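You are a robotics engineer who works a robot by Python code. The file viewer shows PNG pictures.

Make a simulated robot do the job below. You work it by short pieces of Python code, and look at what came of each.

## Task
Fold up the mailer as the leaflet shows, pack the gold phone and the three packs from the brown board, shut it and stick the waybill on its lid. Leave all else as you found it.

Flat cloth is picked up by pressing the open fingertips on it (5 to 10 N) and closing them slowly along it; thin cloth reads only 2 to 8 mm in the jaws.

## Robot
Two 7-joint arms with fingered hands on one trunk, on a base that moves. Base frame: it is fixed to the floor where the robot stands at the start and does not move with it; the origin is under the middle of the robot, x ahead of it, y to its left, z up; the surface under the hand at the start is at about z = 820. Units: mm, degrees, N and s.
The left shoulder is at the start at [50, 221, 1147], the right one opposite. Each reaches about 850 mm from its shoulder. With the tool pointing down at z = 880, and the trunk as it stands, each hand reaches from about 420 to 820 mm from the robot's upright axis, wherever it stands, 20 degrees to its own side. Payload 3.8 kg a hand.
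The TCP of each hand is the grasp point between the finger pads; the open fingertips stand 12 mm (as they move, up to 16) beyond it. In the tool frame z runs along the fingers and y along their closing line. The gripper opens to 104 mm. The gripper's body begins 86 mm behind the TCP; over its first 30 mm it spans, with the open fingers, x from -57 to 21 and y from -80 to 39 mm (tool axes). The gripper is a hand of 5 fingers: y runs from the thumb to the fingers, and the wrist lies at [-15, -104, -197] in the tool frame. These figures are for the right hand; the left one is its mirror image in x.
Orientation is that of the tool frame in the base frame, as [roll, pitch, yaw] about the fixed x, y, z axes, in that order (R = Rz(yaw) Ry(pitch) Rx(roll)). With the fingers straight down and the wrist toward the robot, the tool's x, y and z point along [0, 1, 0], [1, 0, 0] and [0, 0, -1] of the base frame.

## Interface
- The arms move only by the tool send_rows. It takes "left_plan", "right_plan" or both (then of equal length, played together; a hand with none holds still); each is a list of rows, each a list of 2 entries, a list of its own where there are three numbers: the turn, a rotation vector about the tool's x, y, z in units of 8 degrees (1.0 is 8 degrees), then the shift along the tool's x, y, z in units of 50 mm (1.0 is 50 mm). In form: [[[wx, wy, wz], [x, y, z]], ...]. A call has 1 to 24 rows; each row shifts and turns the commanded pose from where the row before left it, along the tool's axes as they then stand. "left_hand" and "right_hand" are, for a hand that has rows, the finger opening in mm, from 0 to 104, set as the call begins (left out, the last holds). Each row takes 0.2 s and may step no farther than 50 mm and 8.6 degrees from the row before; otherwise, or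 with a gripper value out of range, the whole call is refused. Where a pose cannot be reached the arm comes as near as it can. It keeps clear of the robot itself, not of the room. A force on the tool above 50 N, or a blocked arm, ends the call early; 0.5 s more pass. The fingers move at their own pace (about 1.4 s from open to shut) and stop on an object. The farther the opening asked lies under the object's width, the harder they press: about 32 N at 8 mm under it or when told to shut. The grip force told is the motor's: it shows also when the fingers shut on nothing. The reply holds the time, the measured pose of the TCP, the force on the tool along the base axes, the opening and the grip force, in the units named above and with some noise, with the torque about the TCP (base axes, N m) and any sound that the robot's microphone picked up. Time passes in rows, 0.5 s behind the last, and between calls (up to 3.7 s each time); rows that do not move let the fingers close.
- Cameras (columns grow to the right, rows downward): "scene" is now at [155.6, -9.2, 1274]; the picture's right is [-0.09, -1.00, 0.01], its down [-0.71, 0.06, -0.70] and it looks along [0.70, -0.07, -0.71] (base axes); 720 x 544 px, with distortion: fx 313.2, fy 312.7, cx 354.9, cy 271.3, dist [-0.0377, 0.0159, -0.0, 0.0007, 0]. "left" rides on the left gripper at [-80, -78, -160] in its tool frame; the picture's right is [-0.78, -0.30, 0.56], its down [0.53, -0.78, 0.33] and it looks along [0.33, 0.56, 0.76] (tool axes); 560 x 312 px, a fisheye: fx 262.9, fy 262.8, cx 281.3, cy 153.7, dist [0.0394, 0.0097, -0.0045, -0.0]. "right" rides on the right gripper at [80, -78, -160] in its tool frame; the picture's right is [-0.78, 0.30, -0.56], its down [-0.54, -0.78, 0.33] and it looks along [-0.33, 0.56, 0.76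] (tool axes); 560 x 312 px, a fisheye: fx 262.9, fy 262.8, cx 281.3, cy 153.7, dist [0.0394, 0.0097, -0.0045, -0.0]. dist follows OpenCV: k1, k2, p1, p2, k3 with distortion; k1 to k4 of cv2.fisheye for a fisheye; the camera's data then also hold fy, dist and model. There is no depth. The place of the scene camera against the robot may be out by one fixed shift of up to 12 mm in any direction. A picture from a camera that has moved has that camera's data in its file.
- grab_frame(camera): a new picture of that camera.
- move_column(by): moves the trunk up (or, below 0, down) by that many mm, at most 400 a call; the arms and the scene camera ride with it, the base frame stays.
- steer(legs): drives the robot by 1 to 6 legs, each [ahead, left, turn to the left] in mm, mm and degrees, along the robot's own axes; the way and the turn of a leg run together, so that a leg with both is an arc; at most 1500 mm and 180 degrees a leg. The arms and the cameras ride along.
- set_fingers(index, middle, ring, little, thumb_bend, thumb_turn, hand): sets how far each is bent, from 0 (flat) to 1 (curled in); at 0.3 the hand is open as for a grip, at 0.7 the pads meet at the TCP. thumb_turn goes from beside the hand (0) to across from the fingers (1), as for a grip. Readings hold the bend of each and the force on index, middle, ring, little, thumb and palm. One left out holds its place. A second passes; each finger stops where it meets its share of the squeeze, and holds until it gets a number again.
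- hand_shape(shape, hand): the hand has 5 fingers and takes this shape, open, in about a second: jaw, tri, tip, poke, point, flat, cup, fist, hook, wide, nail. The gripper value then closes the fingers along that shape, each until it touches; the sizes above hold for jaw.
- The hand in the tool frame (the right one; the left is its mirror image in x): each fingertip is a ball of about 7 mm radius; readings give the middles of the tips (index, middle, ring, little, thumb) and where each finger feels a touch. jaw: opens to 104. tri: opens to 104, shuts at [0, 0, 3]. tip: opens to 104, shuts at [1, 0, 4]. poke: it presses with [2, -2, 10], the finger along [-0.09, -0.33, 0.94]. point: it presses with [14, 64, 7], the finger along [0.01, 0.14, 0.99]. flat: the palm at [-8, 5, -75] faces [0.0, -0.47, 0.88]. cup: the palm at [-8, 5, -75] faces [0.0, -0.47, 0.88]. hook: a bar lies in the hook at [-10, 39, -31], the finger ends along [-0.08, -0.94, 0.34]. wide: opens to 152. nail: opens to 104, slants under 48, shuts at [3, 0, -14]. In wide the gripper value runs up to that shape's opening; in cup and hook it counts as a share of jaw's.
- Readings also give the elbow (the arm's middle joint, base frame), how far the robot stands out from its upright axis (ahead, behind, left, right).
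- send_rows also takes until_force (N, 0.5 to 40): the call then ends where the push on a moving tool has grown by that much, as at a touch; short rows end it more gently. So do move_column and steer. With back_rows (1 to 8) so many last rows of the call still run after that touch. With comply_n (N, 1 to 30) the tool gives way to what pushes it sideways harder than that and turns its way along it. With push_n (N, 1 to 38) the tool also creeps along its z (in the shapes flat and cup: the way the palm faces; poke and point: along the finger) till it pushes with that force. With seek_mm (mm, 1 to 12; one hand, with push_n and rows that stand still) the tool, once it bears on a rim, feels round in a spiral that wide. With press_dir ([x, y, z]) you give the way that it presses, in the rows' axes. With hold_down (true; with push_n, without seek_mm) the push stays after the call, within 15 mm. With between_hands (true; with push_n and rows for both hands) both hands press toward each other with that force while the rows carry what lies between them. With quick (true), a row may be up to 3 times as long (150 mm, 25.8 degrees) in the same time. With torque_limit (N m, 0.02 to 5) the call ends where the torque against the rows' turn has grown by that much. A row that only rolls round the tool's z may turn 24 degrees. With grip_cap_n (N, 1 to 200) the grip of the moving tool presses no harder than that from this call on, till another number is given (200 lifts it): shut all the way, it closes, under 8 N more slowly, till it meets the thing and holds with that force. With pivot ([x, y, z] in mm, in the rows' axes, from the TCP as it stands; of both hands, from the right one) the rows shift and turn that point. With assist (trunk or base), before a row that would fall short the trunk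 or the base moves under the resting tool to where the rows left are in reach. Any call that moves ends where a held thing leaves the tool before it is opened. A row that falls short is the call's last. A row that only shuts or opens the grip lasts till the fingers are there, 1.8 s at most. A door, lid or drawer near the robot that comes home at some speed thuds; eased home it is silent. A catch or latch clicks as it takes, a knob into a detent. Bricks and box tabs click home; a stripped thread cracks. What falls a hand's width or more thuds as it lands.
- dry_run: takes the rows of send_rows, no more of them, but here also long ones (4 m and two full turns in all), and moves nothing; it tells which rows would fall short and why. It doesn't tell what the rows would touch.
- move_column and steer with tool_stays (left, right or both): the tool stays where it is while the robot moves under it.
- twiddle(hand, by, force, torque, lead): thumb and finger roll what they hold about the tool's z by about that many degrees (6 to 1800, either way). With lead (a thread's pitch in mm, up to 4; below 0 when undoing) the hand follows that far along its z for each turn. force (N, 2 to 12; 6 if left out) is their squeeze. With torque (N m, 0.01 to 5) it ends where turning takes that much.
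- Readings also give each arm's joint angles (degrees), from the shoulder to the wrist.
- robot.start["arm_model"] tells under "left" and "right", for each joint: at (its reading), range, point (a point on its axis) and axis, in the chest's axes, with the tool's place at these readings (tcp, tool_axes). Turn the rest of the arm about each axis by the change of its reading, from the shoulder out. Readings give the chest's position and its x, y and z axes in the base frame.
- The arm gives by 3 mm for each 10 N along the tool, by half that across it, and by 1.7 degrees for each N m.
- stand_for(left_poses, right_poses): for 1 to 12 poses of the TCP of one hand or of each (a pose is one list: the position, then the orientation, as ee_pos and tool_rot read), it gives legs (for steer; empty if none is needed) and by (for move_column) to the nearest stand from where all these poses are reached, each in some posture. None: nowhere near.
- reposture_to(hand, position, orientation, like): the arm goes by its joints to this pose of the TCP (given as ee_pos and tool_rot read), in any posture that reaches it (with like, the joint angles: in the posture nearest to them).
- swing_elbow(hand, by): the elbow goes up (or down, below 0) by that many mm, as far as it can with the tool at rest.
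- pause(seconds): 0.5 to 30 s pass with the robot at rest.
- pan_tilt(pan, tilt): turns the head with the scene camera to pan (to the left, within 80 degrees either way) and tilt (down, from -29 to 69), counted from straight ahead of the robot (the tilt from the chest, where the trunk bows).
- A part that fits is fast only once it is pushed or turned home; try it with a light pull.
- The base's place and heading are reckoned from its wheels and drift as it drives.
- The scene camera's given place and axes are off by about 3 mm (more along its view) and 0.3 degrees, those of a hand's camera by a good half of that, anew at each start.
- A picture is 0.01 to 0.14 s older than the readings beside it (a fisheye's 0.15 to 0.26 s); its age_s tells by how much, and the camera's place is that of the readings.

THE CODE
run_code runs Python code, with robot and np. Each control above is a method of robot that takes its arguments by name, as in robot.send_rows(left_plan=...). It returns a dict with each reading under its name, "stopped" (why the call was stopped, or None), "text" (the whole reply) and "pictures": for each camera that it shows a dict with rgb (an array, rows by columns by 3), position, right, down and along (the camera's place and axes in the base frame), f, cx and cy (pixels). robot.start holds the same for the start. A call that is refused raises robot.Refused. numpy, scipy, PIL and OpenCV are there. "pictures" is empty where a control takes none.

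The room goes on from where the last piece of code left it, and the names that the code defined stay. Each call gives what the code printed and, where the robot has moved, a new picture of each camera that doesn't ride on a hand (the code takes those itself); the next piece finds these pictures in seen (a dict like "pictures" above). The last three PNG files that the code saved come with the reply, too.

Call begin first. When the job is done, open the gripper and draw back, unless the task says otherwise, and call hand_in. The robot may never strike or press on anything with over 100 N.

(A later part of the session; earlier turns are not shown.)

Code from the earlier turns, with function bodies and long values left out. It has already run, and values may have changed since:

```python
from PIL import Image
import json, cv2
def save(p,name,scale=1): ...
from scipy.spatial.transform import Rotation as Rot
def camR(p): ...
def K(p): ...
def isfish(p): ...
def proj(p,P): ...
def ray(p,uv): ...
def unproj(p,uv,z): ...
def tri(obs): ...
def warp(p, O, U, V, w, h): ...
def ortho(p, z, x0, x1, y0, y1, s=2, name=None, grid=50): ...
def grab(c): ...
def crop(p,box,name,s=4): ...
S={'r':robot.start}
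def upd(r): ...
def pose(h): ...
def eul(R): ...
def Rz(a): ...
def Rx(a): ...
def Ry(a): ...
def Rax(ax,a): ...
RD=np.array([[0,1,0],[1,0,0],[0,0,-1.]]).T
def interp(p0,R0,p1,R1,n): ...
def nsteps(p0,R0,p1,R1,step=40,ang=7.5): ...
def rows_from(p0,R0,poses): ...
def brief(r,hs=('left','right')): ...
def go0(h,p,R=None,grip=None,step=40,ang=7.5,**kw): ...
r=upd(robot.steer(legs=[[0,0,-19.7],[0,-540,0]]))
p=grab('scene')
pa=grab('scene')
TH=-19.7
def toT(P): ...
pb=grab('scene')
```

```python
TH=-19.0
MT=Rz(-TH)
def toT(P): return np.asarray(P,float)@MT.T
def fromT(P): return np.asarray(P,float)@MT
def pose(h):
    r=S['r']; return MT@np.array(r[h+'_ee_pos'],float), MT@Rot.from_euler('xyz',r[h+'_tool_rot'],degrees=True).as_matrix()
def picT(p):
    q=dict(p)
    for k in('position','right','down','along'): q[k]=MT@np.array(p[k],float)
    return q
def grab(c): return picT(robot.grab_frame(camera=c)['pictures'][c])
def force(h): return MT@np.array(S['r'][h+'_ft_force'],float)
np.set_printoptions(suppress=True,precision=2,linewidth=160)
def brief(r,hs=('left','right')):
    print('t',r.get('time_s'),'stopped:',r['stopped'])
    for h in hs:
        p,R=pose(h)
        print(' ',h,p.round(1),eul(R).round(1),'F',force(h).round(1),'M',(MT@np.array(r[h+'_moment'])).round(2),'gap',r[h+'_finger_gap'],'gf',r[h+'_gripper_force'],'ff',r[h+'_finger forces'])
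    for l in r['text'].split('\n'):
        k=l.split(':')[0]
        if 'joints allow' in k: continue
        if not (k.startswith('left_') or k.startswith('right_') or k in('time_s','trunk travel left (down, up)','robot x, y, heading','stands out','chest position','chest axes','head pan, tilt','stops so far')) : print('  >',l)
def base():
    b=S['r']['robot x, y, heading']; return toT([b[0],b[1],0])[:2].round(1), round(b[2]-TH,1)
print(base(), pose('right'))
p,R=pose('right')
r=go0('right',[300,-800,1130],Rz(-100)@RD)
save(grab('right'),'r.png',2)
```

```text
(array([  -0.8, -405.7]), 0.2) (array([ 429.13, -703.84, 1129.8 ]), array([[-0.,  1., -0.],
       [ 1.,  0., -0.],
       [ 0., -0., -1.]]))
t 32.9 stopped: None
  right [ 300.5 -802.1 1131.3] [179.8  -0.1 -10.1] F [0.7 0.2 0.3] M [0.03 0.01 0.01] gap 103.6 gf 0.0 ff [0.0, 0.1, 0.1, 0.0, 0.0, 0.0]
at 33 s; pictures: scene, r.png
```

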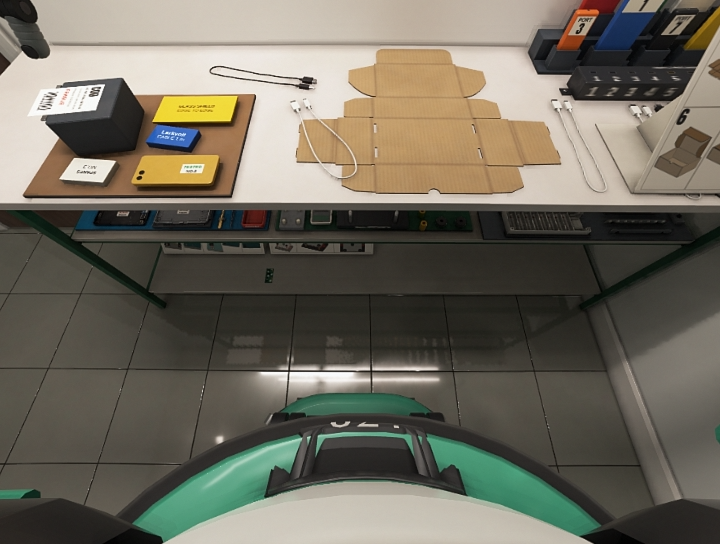

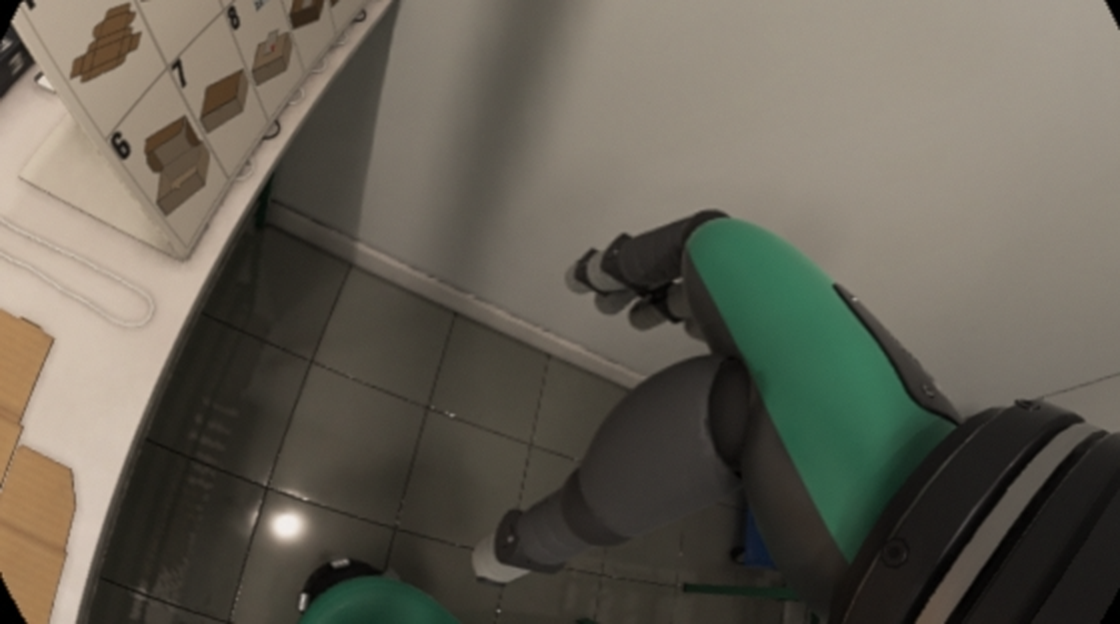

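```python
upd(robot.pan_tilt(pan=-45,tilt=30)); pa=grab('scene'); save(pa,'a.png',2)
print(pa['position'])
```

```text
[ 132.48 -475.05 1290.8 ]
at 34 s; pictures: scene, a.png
```

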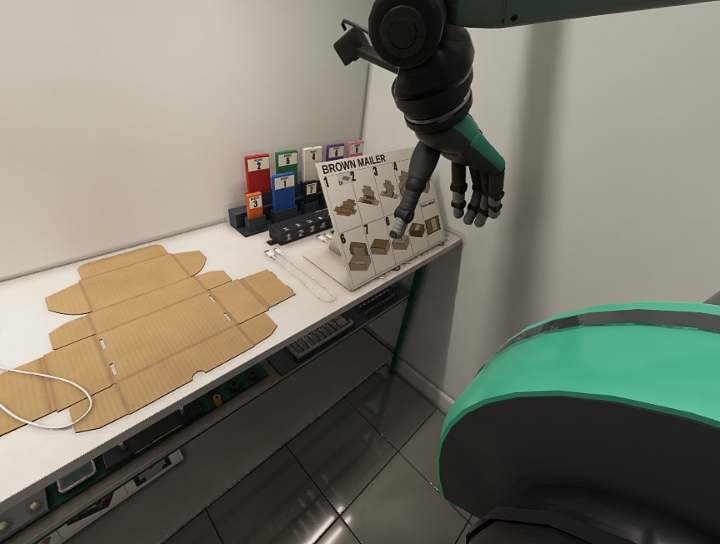

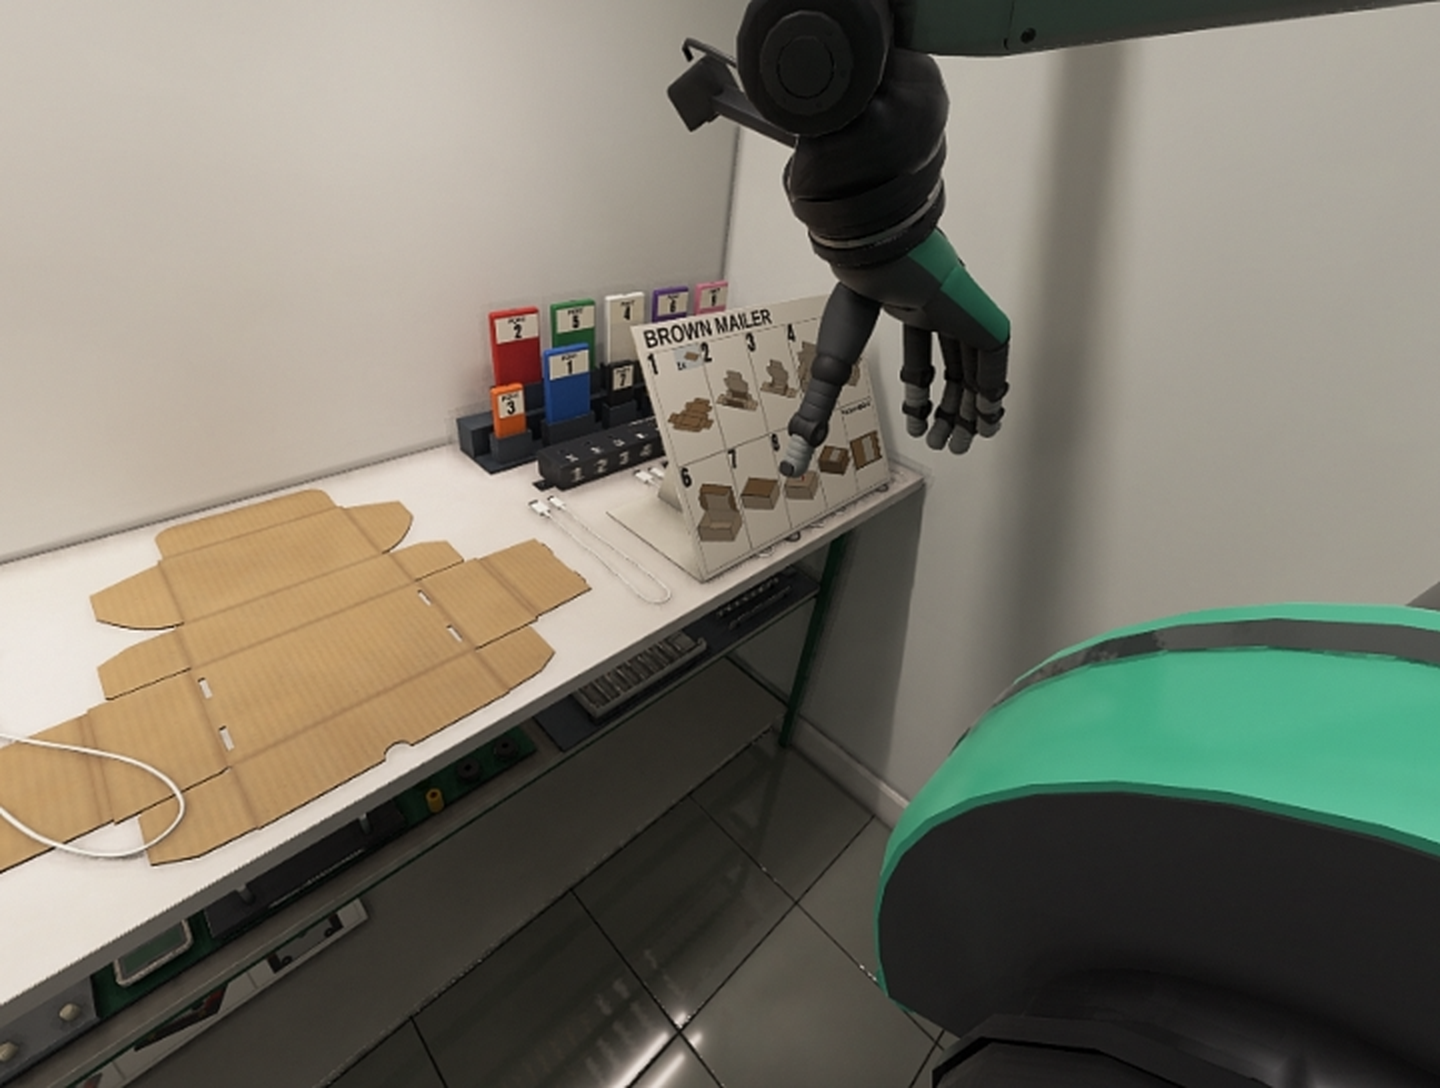

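```python
print(unproj(pa,[(351.5,290.5),(446,242)],822))
BL=unproj(pa,[(351.5,290.5)],822)[0]
v=ray(pa,[(315.5,163)])[0]; t=(BL[1]-pa['position'][1])/v[1]; print(pa['position']+t*v)
print('edge',unproj(pa,[(0,502),(200,389),(463,240)],820))
r=go0('right',[380,-720,1130],RD)
r=upd(robot.steer(legs=[[80,0,0],[0,-130,0]])); brief(r); print(base(), r['stands out'])
upd(robot.pan_tilt(pan=0,tilt=45))
```

```text
[[  515.07  -907.24   822.  ]
 [  503.92 -1313.25   822.  ]]
[ 661.53 -907.24 1081.56]
edge [[  490.52  -305.28   820.  ]
 [  487.33  -536.28   820.  ]
 [  478.42 -1377.78   820.  ]]
t 37.8 stopped: None
  right [ 379.4 -718.1 1129.4] [179.7  -0.5  89.9] F [ 0.1 -0.3  0.7] M [-0.    0.04  0.  ] gap 103.6 gf 0.1 ff [0.0, 0.1, 0.0, 0.0, 0.1, 0.0]
t 40.5 stopped: None
  left [ 527.9 -284.4 1129.6] [180.    0.   90.3] F [ 0.2 -1.  -0.8] M [0.01 0.03 0.01] gap 103.7 gf 0.0 ff [0.1, 0.1, 0.0, 0.1, 0.1, 0.1]
  right [ 461.  -849.1 1128.3] [179.9  -0.3  89.9] F [-0.1 -0.3 -0.6] M [ 0.03  0.03 -0.01] gap 103.6 gf 0.0 ff [0.1, 0.0, 0.0, 0.0, 0.1, 0.0]
(array([  80.7, -533. ]), 0.4) [525.0, 382.0, 545.0, 580.0]
at 42 s; pictures: scene
```

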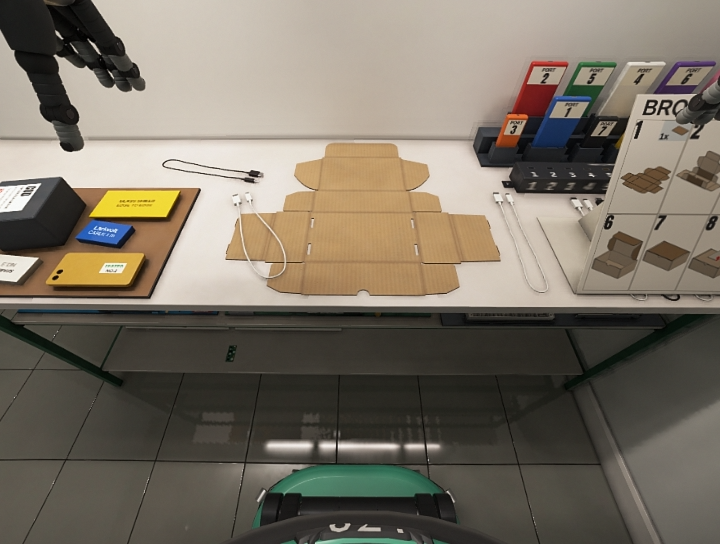

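```python
CAM={'right':(np.array([80,-78,-160.]),np.array([[-0.78,0.30,-0.56],[-0.54,-0.78,0.33],[-0.33,0.56,0.76]])),
     'left':(np.array([-80,-78,-160.]),np.array([[-0.78,-0.30,0.56],[0.53,-0.78,0.33],[0.33,0.56,0.76]]))}
def dry(h,p,R):
    p0,R0=pose(h); p=np.array(p,float)
    rows=rows_from(p0,R0,interp(p0,R0,p,R,min(24,nsteps(p0,R0,p,R))))
    r=robot.dry_run(**{h+'_plan':rows}); return r['text']
LB=np.array([515,-907,822.]); Lup=np.array([146,0,260.]); Lup/=np.linalg.norm(Lup); Lr=np.array([-0.025,-1,0.]); Lr/=np.linalg.norm(Lr); Ln=np.cross(Lr,Lup)
print(Ln)
Rv=Rz(-35)@Ry(-25)@RD
c,A=CAM['right']
d=A@(Rv.T@(-Ln)); print('cam dir',d, np.degrees(np.arctan2(d[0],d[2])),np.degrees(np.arcsin(d[1])))
box=np.array([[x,y,z] for x in(-58,28) for y in(-52,41) for z in(-129,-12)])
print('depth',((box-c)@Rv.T@(-Ln)).max())
def lv(a,b,D): 
    P=LB+a*Lr+b*Lup+D*Ln; return P-Rv@c
for a,b in[(80,200),(200,200),(330,200),(80,70),(200,70),(330,70)]: print(lv(a,b,190))
upd(robot.hand_shape(shape='fist',hand='right'))
print(dry('right',lv(80,200,190),Rv))
print(dry('right',lv(330,70,190),Rv))
```

```text
[-0.87  0.02  0.49]
cam dir [-0.66 -0.36  0.66] -44.85496894519596 -21.399494064500125
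depth 139.7663441573049
[  512.72 -1127.7    977.34]
[  509.72 -1247.66   977.34]
[  506.47 -1377.62   977.34]
[  449.07 -1127.7    863.99]
[  446.07 -1247.66   863.99]
[  442.82 -1377.62   863.99]
every row is in reach
right fingertips at the last pose, as now bent (base frame): [[107.0, -1208.0, 1026.0], [94.0, -1216.0, 1021.0], [78.0, -1221.0, 1025.0], [67.0, -1227.0, 1028.0], [142.0, -1230.0, 1004.0]]
every row is in reach
right fingertips at the last pose, as now bent (base frame): [[-40.0, -1421.0, 913.0], [-53.0, -1430.0, 907.0], [-69.0, -1435.0, 911.0], [-80.0, -1441.0, 915.0], [-5.0, -1444.0, 890.0]]
at 44 s; pictures: scene
```

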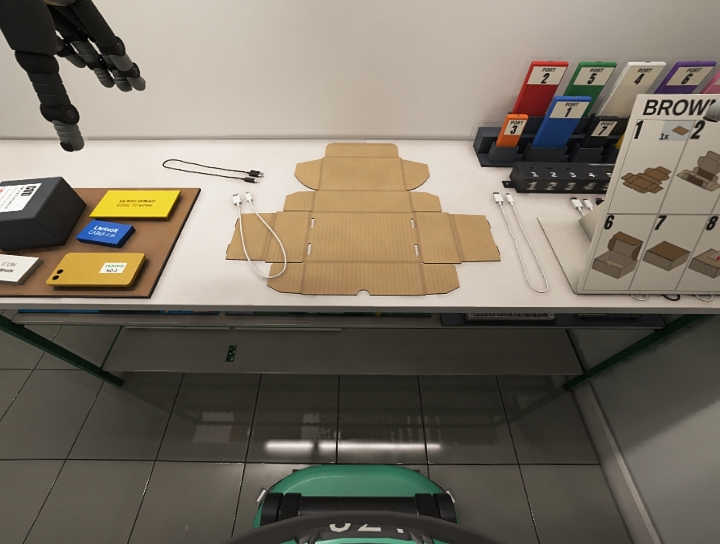

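```python
Rv=Rz(-25)@Ry(-35)@RD
d=A@(Rv.T@(-Ln)); print('cam dir',np.degrees(np.arctan2(d[0],d[2])),np.degrees(np.arcsin(d[1])))
dep=((box-c)@Rv.T@(-Ln)).max(); print(dep)
def multi(cam,n=4): return [grab(cam) for i in range(n)]
def leaf(ps,a0,a1,b0,b1,s,name):
    ims=[warp(p,LB+a0*Lr+b1*Lup,Lr/s,-Lup/s,int((a1-a0)*s),int((b1-b0)*s)).astype(float) for p in ps]
    im=np.mean(ims,0); im=np.clip(im+1.0*(im-cv2.GaussianBlur(im,(0,0),s*0.8)),0,255)
    im=np.clip(im*255/np.percentile(im,99),0,255)
    Image.fromarray(im.astype(np.uint8)).save(name)
P=lv(70,200,dep+35)
go0('right',[430,P[1],1100],Rv)
go0('right',P,Rv,until_force=8)
L1=multi('right'); save(L1[0],'r.png',2); leaf(L1,-10,260,120,300,5,'a.png')
```

```text
cam dir -40.61530893801872 -11.32243847240092
153.55223448454734
t 45.5 stopped: None
  right [  432.8 -1112.   1097. ] [145.1  -0.6  65.3] F [-0.3 -0.7  0.1] M [ 0.03  0.02 -0.01] gap 0.0 gf 0.1 ff [0.0, 0.1, 0.0, 0.0, 0.0, 0.1]
t 52.7 stopped: None
  right [  549.4 -1112.5  1003.5] [144.7   0.5  64.8] F [0.1 0.  0. ] M [-0.01  0.02  0.02] gap 0.0 gf 0.0 ff [0.0, 0.0, 0.0, 0.1, 0.1, 0.0]
at 53 s; pictures: scene, r.png, a.png
```

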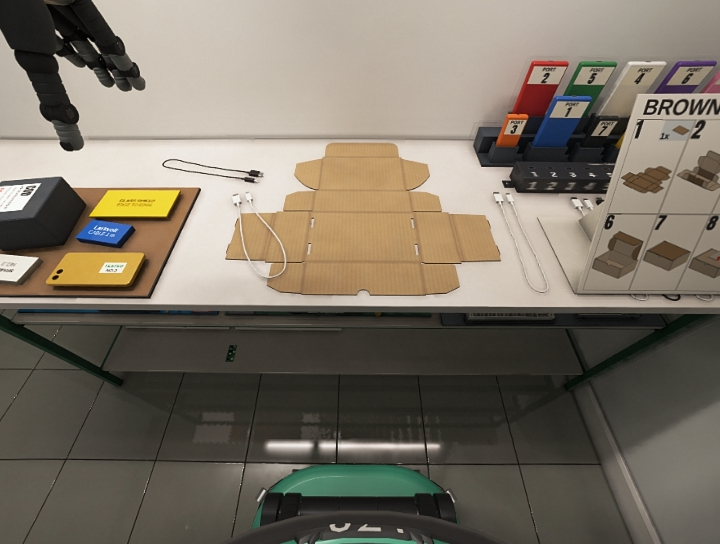

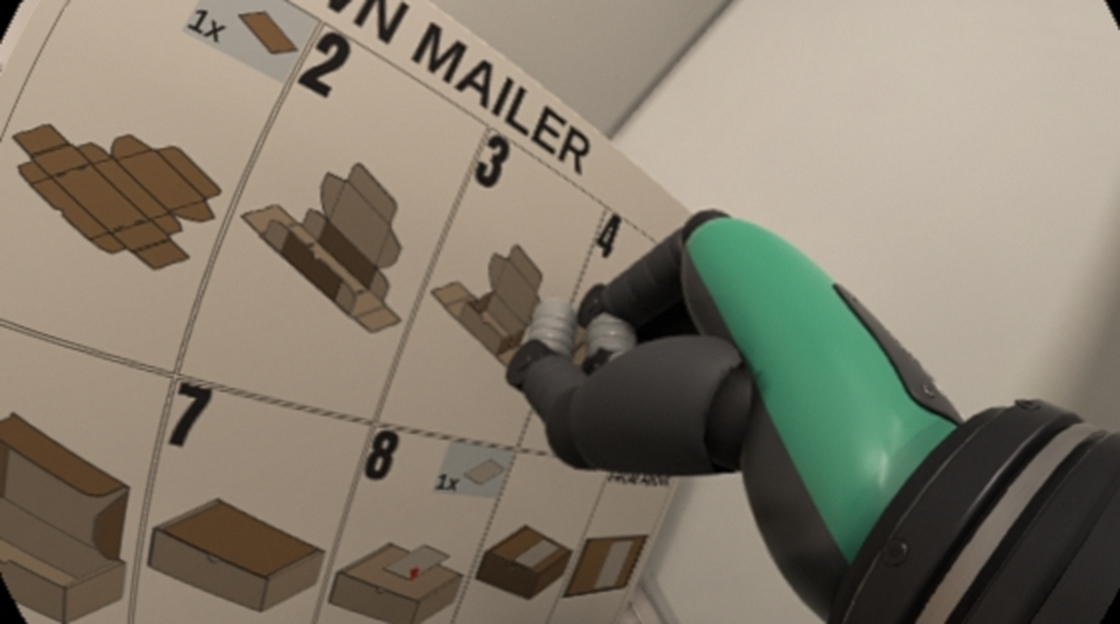

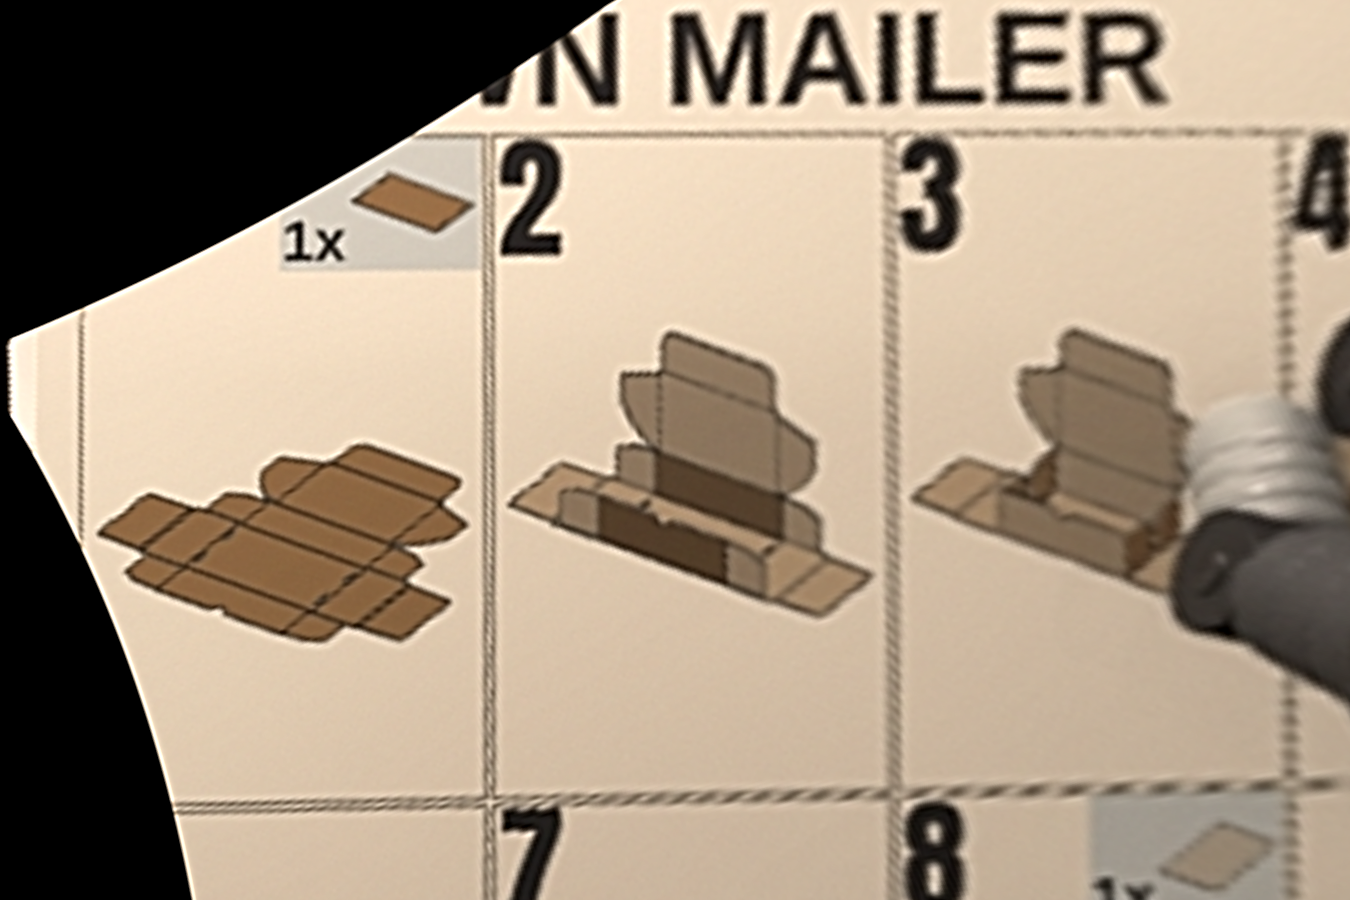

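```python
P=lv(235,195,dep+35); print(P)
go0('right',P,Rv,step=20)
L2=multi('right'); leaf(L2,150,420,130,260,5,'a.png')
P=lv(235,110,dep+35); print(P)
go0('right',P,Rv,step=20)
L3=multi('right'); leaf(L3,150,420,0,150,5,'b.png')
P=lv(70,110,dep+35); print(P)
go0('right',P,Rv,step=20)
L4=multi('right'); leaf(L4,-10,260,0,150,5,'c.png')
```

```text
[  547.52 -1276.11   997.99]
t 55.3 stopped: None
  right [  550.2 -1275.1  1000.2] [144.8  -0.1  65. ] F [-1.3 -0.8 -0.4] M [-0.02  0.   -0.03] gap 0.0 gf 0.1 ff [0.0, 0.0, 0.0, 0.0, 0.1, 0.0]
[  505.9  -1276.11   923.88]
t 56.9 stopped: None
  right [  506.3 -1276.6   924.2] [145.5   0.2  65. ] F [ 0.1  0.  -0.8] M [ 0.01  0.   -0.01] gap 0.0 gf 0.1 ff [0.0, 0.0, 0.0, 0.1, 0.0, 0.0]
[  510.03 -1111.16   923.88]
t 59.1 stopped: None
  right [  508.8 -1112.6   923.2] [144.9   0.1  64.6] F [ 0.  -0.4  0.1] M [-0.    0.01  0.02] gap 0.0 gf 0.1 ff [0.0, 0.0, 0.0, 0.0, 0.0, 0.0]
at 59 s; pictures: scene, a.png, b.png, c.png
```

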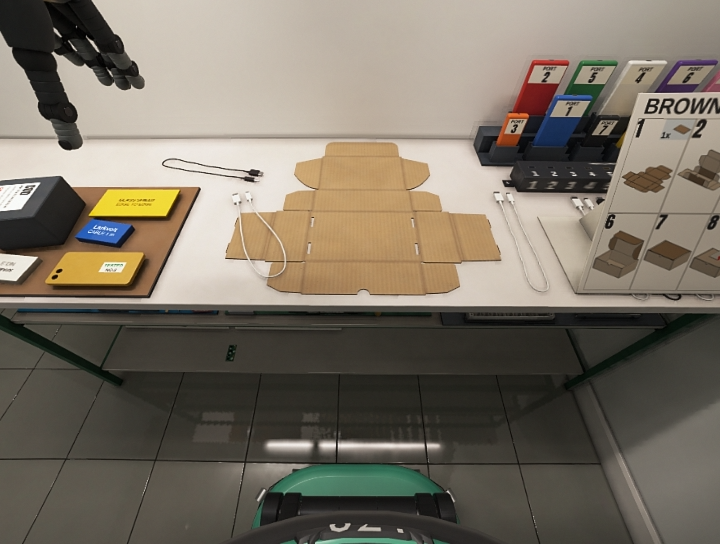

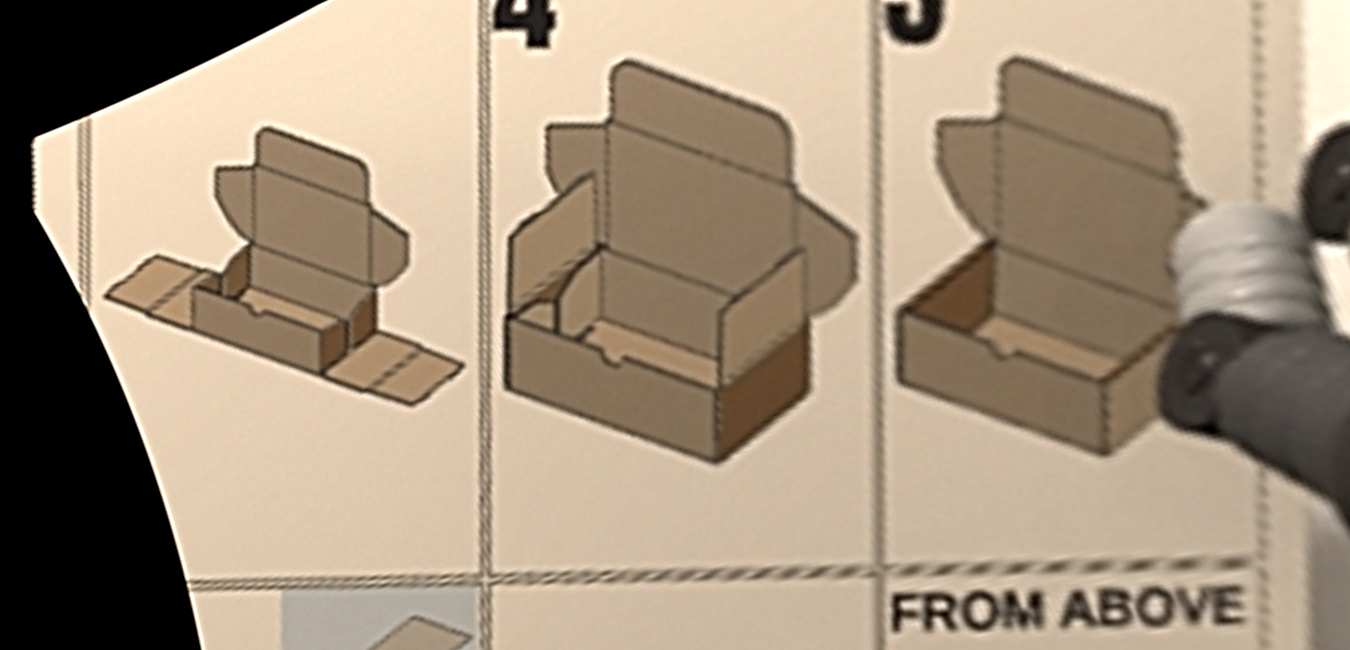

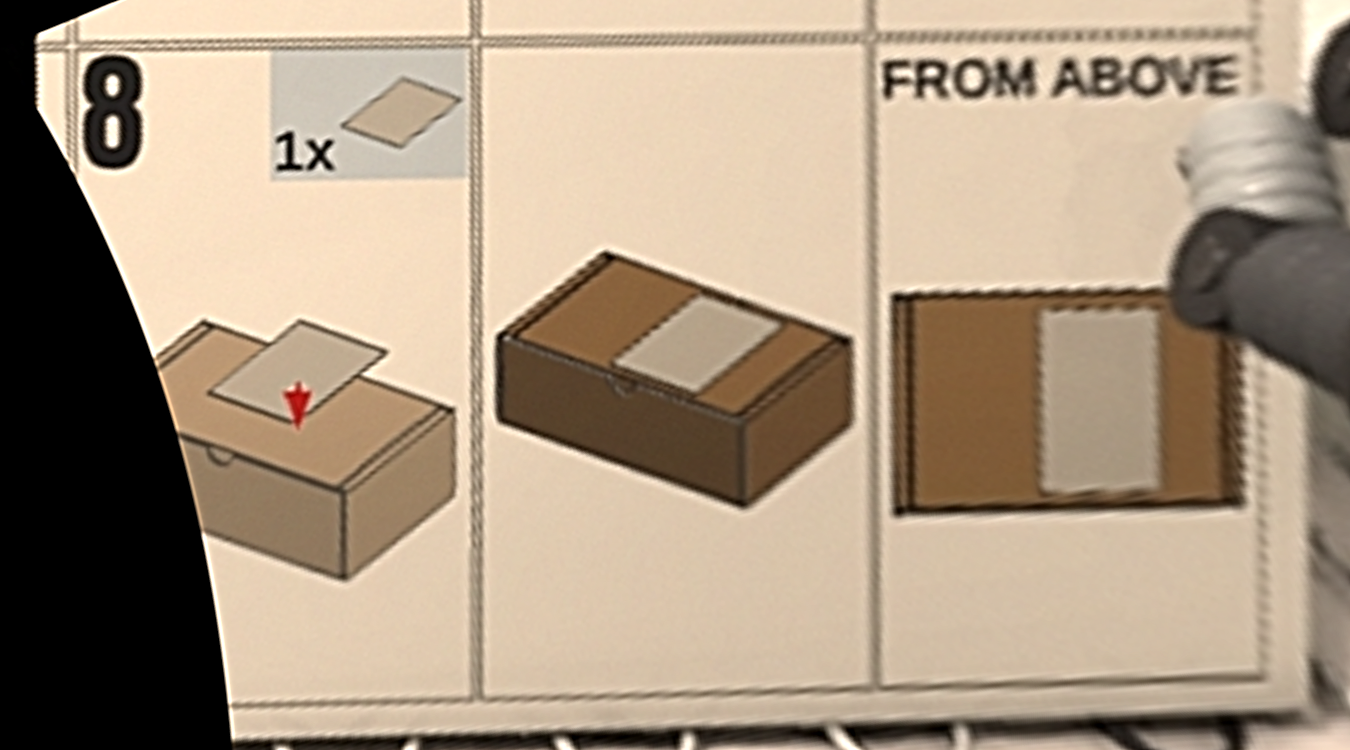

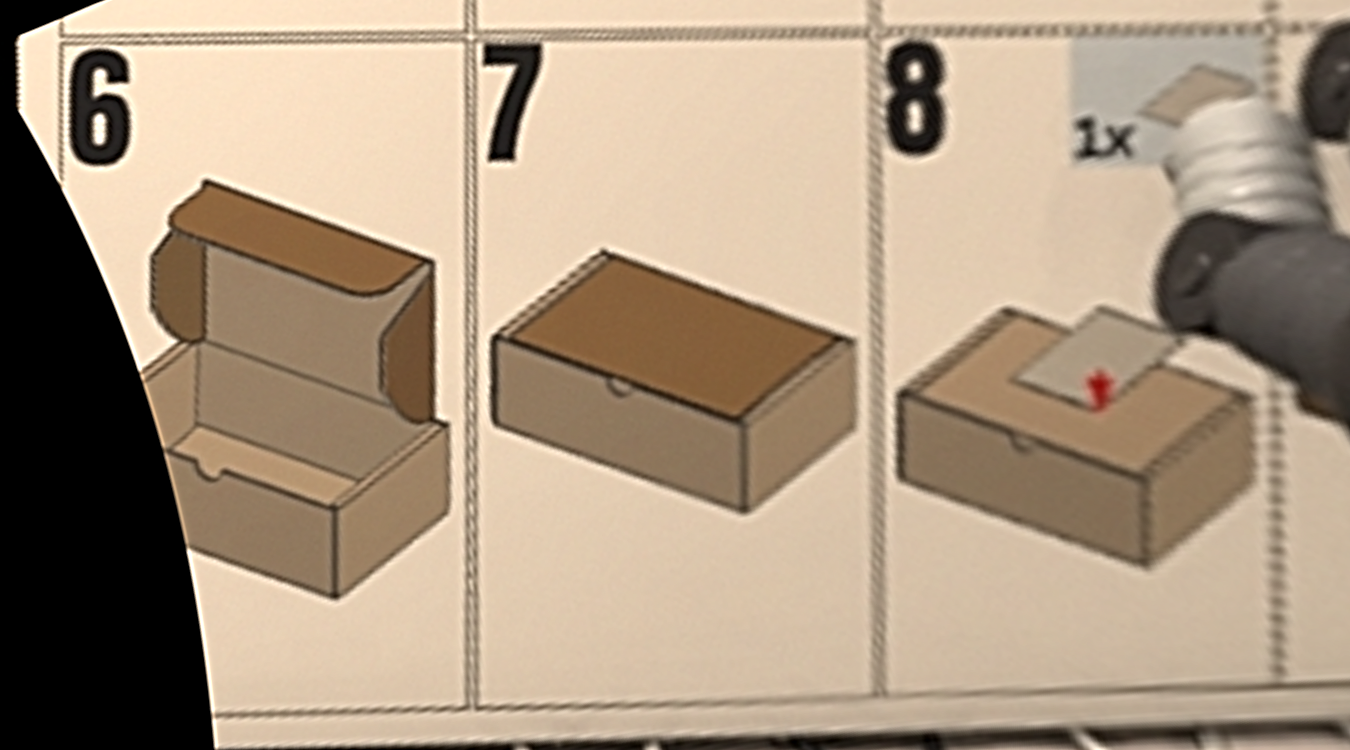

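```python
go0('right',[420,-1080,1000],Rv)
go0('right',[430,-880,1130],RD)
upd(robot.pan_tilt(pan=0,tilt=40))
PS=multi('scene',4)
def avg(ps):
    q=dict(ps[0]); q['rgb']=np.mean([p['rgb'].astype(float) for p in ps],0).round().astype(np.uint8); return q
ps=avg(PS)
ortho(ps,822,470,1020,-860,-220,s=2.2,name='o.png',grid=50)
```

```text
t 61.0 stopped: None
  right [  419.4 -1081.9   999.1] [144.7   0.1  65. ] F [-0.6 -0.  -0.3] M [ 0.04 -0.03  0.02] gap 0.0 gf 0.1 ff [0.1, 0.1, 0.0, 0.0, 0.1, 0.0]
t 61.8 stopped: None
  right [  421.9 -1054.7  1013.5] [149.1   0.5  68.3] F [-0.3 -0.2  0. ] M [0.03 0.02 0.  ] gap 0.0 gf 0.0 ff [0.0, 0.0, 0.0, 0.0, 0.0, 0.1]
  > right hand out of reach, approached as far as the arm can: row 1 (row 1: joint 2, 5 at its end (1 is at the shoulder); short by 5.0 mm and 1.0 degrees)
at 63 s; pictures: scene, o.png
```

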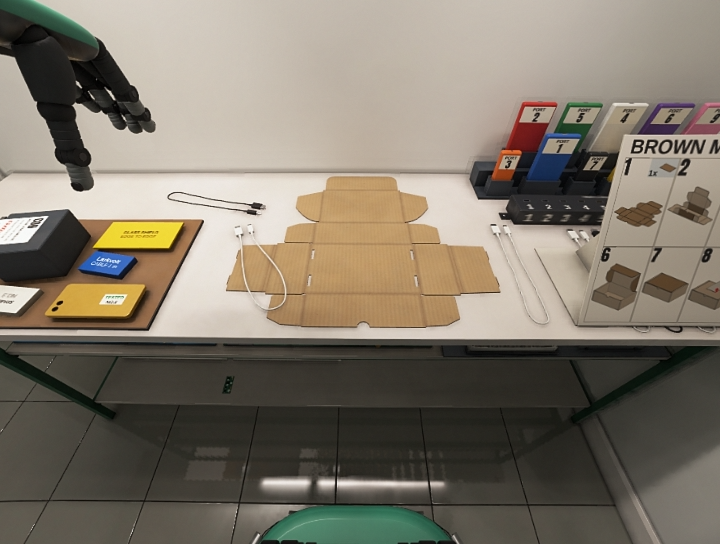

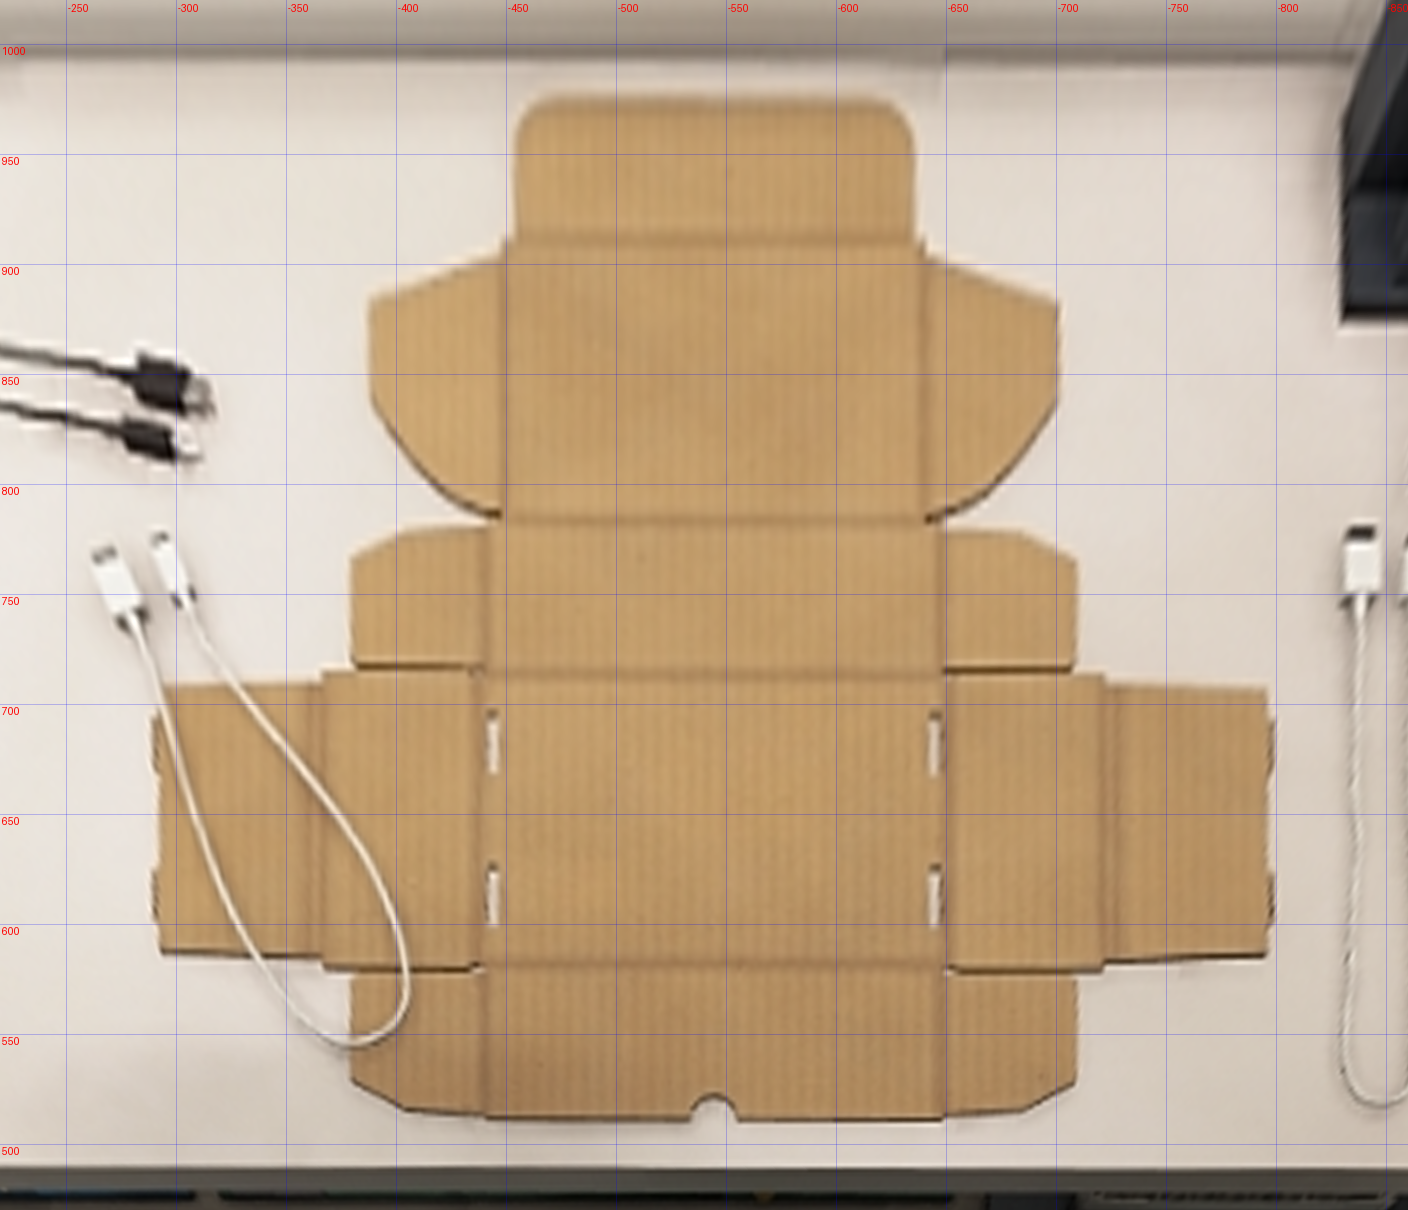

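```python
from scipy.optimize import least_squares
AM=robot.start['arm_model']
def chest():
    r=S['r']; return MT@np.array(r['chest position'],float), MT@np.array(r['chest axes'],float).T
def fk(h,q,ch=None,pts=False):
    m=AM[h]; R=np.eye(3); t=np.zeros(3); J=[]
    for i in range(7):
        a=np.array(m['axis'][i]); p=np.array(m['point'][i]); Ri=Rax(a,q[i]-m['at'][i])
        J.append(R@p+t)
        t=t+R@(p-Ri@p); R=R@Ri
    cp,cR=ch or chest()
    P=cp+cR@(R@np.array(m['tcp'])+t); RR=cR@R@np.array(m['tool_axes']).T
    if pts: return P,RR,[cp+cR@j for j in J]
    return P,RR
def qnow(h): return np.array(S['r'][h+'_joint angles'],float)
def ik(h,p,R,q0,w=0.02,ch=None):
    rg=np.array(AM[h]['range']); mid=rg.mean(1); half=(rg[:,1]-rg[:,0])/2; ch=ch or chest()
    def f(q):
        P,RR=fk(h,q,ch)
        return np.r_[P-p,np.degrees(Rot.from_matrix(R.T@RR).as_rotvec())*3,w*30*((q-mid)/half)**3]
    s=least_squares(f,np.clip(q0,rg[:,0]+1,rg[:,1]-1),bounds=(rg[:,0],rg[:,1]),max_nfev=60)
    e=f(s.x); mar=np.minimum(s.x-rg[:,0],rg[:,1]-s.x)
    return s.x,np.linalg.norm(e[:6]),mar.min()
def iks(h,p,R,n=12,ch=None,show=True):
    rg=np.array(AM[h]['range']); out=[]; rng=np.random.default_rng(0)
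    for k in range(n):
        q0=qnow(h) if k==0 else rg[:,0]+(rg[:,1]-rg[:,0])*(0.15+0.7*rng.random(7))
        q,e,m=ik(h,np.array(p,float),R,q0,ch=ch)
        if e<2 and not any(np.abs(q-o[0]).max()<15 for o in out): out.append((q,m,fk(h,q,ch,True)[2][3]))
    if show:
        for q,m,el in out: print(h,q.round(0),'margin',round(m),'elbow',el.round(0))
    return out
for h in('left','right'):
    print(qnow(h),fk(h,qnow(h))[0],pose(h)[0], fk(h,qnow(h),None,True)[2][3], toT(S['r'][h+'_elbow']))
import time; t=time.time()
iks('right',[600,-750,1000],RD); iks('left',[600,-330,1000],RD); print(time.time()-t)
```

```text
[  74.1   59.8  -27.7  123.6   70.1 -108.    45. ] [ 528.07 -282.27 1129.23] [ 528.29 -282.92 1128.8 ] [ 284.34  -65.15 1107.37] [ 285.27  -66.13 1108.9 ]
[ 58.  146.8 -77.4 140.7 162.7  17.2 -52.1] [  421.42 -1054.44  1017.08] [  421.3  -1055.54  1017.4 ] [ -38.71 -938.12 1299.87] [ -41.35 -937.44 1298.1 ]
right [-20. 135.  26. 119.  84. -42.  66.] margin 12 elbow [ 256. -952. 1324.]
right [102.  66. -85. 119.  65. -74.  56.] margin 25 elbow [  277. -1008.  1159.]
right [ -29.  125.   38.  119. -102.   52. -116.] margin 22 elbow [ 261. -981. 1280.]
right [  42.   -6.    5.  119.   -6. -115.   -8.] margin 0 elbow [ 318. -725.  923.]
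right [  83.   64.  -64.  119. -120.   81. -128.] margin 25 elbow [  282. -1004.  1120.]
right [ 60.  54. -37. 119.  51. -92.  45.] margin 23 elbow [ 292. -980. 1052.]
right [ 76.  62. -57. 119.  58. -84.  51.] margin 25 elbow [  285. -1000.  1104.]
left [ 75.  59. -56. 118.  57. -86.  52.] margin 26 elbow [ 295.  -74. 1097.]
left [ 97.  63. -80. 118.  63. -77.  57.] margin 26 elbow [ 288.  -64. 1149.]
left [ -32.  127.   42.  118. -102.   53. -114.] margin 20 elbow [ 270.  -90. 1281.]
left [  42.   -4.    1.  118.   -4. -115.   -3.] margin 0 elbow [ 316. -329.  922.]
left [  85.   61.  -66.  118. -120.   82. -126.] margin 26 elbow [ 292.  -68. 1121.]
left [ 62.  51. -40. 118.  50. -93.  46.] margin 22 elbow [ 301.  -94. 1050.]
9.48644471168518
at 63 s; pictures: none, as the robot has not moved
```

```python
def repost(h,p,R,like=None):
    kw=dict(hand=h,position=[float(x) for x in fromT(p)],orientation=[float(x) for x in eul(MT.T@R)])
    if like is not None: kw['like']=[float(x) for x in like]
    r=upd(robot.reposture_to(**kw)); brief(r,(h,)); print('  q',qnow(h)); return r
q,e,m=ik('right',np.array([540,-780,1100.]),RD,[76,62,-57,119,58,-84,51]); print(q,e,m)
go0('right',[440,-1020,1120],pose('right')[1])
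try: repost('right',[540,-780,1100.],RD,q)
except robot.Refused as e: print(e)
```

```text
[110.02  74.41 -74.78 124.71  79.42 -86.5   49.93] 0.0011631556134259035 19.290821037833297
t 64.0 stopped: None
  right [  421.8 -1055.6  1015.8] [149.1   0.5  68.3] F [0.4 0.4 0.2] M [ 0.   -0.04 -0.01] gap 0.0 gf 0.0 ff [0.0, 0.1, 0.0, 0.0, 0.1, 0.1]
  > right hand out of reach, approached as far as the arm can: row 1 (row 1: joint 2, 5 at its end (1 is at the shoulder); short by 36.0 mm and 0.0 degrees)
t 67.0 stopped: None
  right [ 541.5 -780.  1102.8] [179.8   0.1  89.9] F [ 1.1 -0.1  1.7] M [-0.03  0.03  0.02] gap 0.0 gf 0.1 ff [0.1, 0.0, 0.0, 0.0, 0.0, 0.0]
  q [104.7  73.7 -69.2 124.9  78.2 -87.9  50. ]
at 67 s; pictures: scene
```

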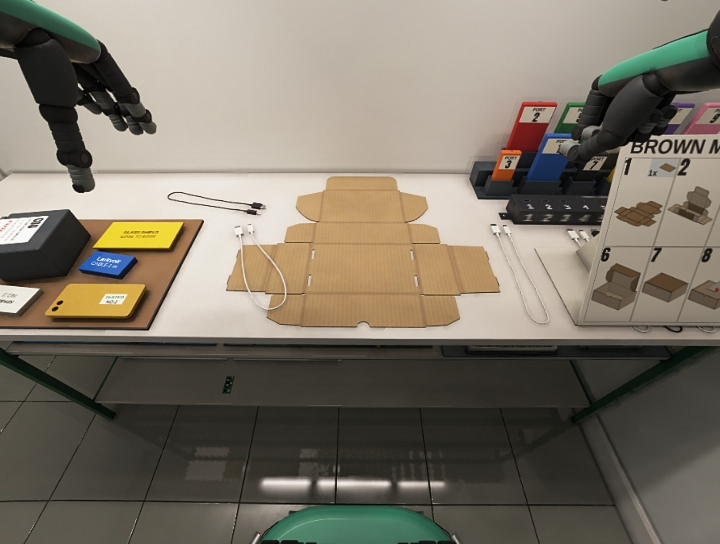

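```python
def go2(pl,Rl,pr,Rr,step=40,ang=7.5,lg=None,rg=None,**kw):
    l0,L0=pose('left'); r0,R0=pose('right'); pl=np.array(pl,float); pr=np.array(pr,float)
    n=max(nsteps(l0,L0,pl,Rl,step,ang),nsteps(r0,R0,pr,Rr,step,ang))
    a=rows_from(l0,L0,interp(l0,L0,pl,Rl,n)); b=rows_from(r0,R0,interp(r0,R0,pr,Rr,n))
    for i in range(0,n,24):
        k=dict(left_plan=a[i:i+24],right_plan=b[i:i+24])
        if lg is not None:k['left_hand']=lg
        if rg is not None:k['right_hand']=rg
        r=upd(robot.send_rows(**k,**kw))
        if r['stopped']: break
    brief(r); return r
def shape(h,s):
    r=upd(robot.hand_shape(shape=s,hand=h)); print(h,s,r[h+'_bend'],r[h+'_fingertips'],r['stopped']); return r
shape('left','nail'); shape('right','nail')
r=go2([640,-290,900],RD,[640,-760,900],RD,lg=40,rg=40)
print(r['left_bend'],r['left_fingertips'],r['right_fingertips'])
pl=avg(multi('left',3)); pr=avg(multi('right',3)); save(pl,'l.png',2.5); save(pr,'r.png',2.5)
```

```text
left nail [0.31, 0.9, 0.92, 0.92, 0.3, 0.97] [[0.0, 56.7, 2.9], [9.2, -3.1, -42.8], [24.4, -6.3, -50.2], [36.4, -9.3, -55.7], [0.0, -59.4, 2.1]] None
right nail [0.33, 0.93, 0.97, 0.97, 0.34, 0.97] [[0.6, 52.7, 4.2], [-8.5, -4.1, -47.9], [-24.3, -9.3, -57.8], [-36.1, -9.0, -63.0], [1.9, -57.3, 2.3]] None
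t 71.6 stopped: None
  left [ 640.  -289.4  897.9] [180.    0.1  90.3] F [-0.3  0.4 -0.1] M [-0.01 -0.01 -0.02] gap 40.3 gf 0.0 ff [0.1, 0.0, 0.0, 0.0, 0.1, 0.0]
  right [ 637.  -758.6  898.1] [180.    0.1  89.9] F [-0.4  0.8 -0.2] M [0.01 0.01 0.03] gap 40.8 gf 0.2 ff [0.0, 0.0, 0.1, 0.0, 0.1, 0.1]
[0.65, 0.93, 0.95, 0.96, 0.43, 1.0] [[-1.7, 27.3, -14.3], [8.9, -3.8, -46.9], [25.2, -7.6, -55.1], [36.6, -8.1, -62.7], [-1.3, -27.6, -14.7]] [[2.0, 27.1, -14.0], [-8.7, -4.0, -47.0], [-24.4, -7.0, -54.7], [-37.2, -8.4, -61.6], [1.9, -28.3, -15.0]]
at 72 s; pictures: scene, l.png, r.png
```

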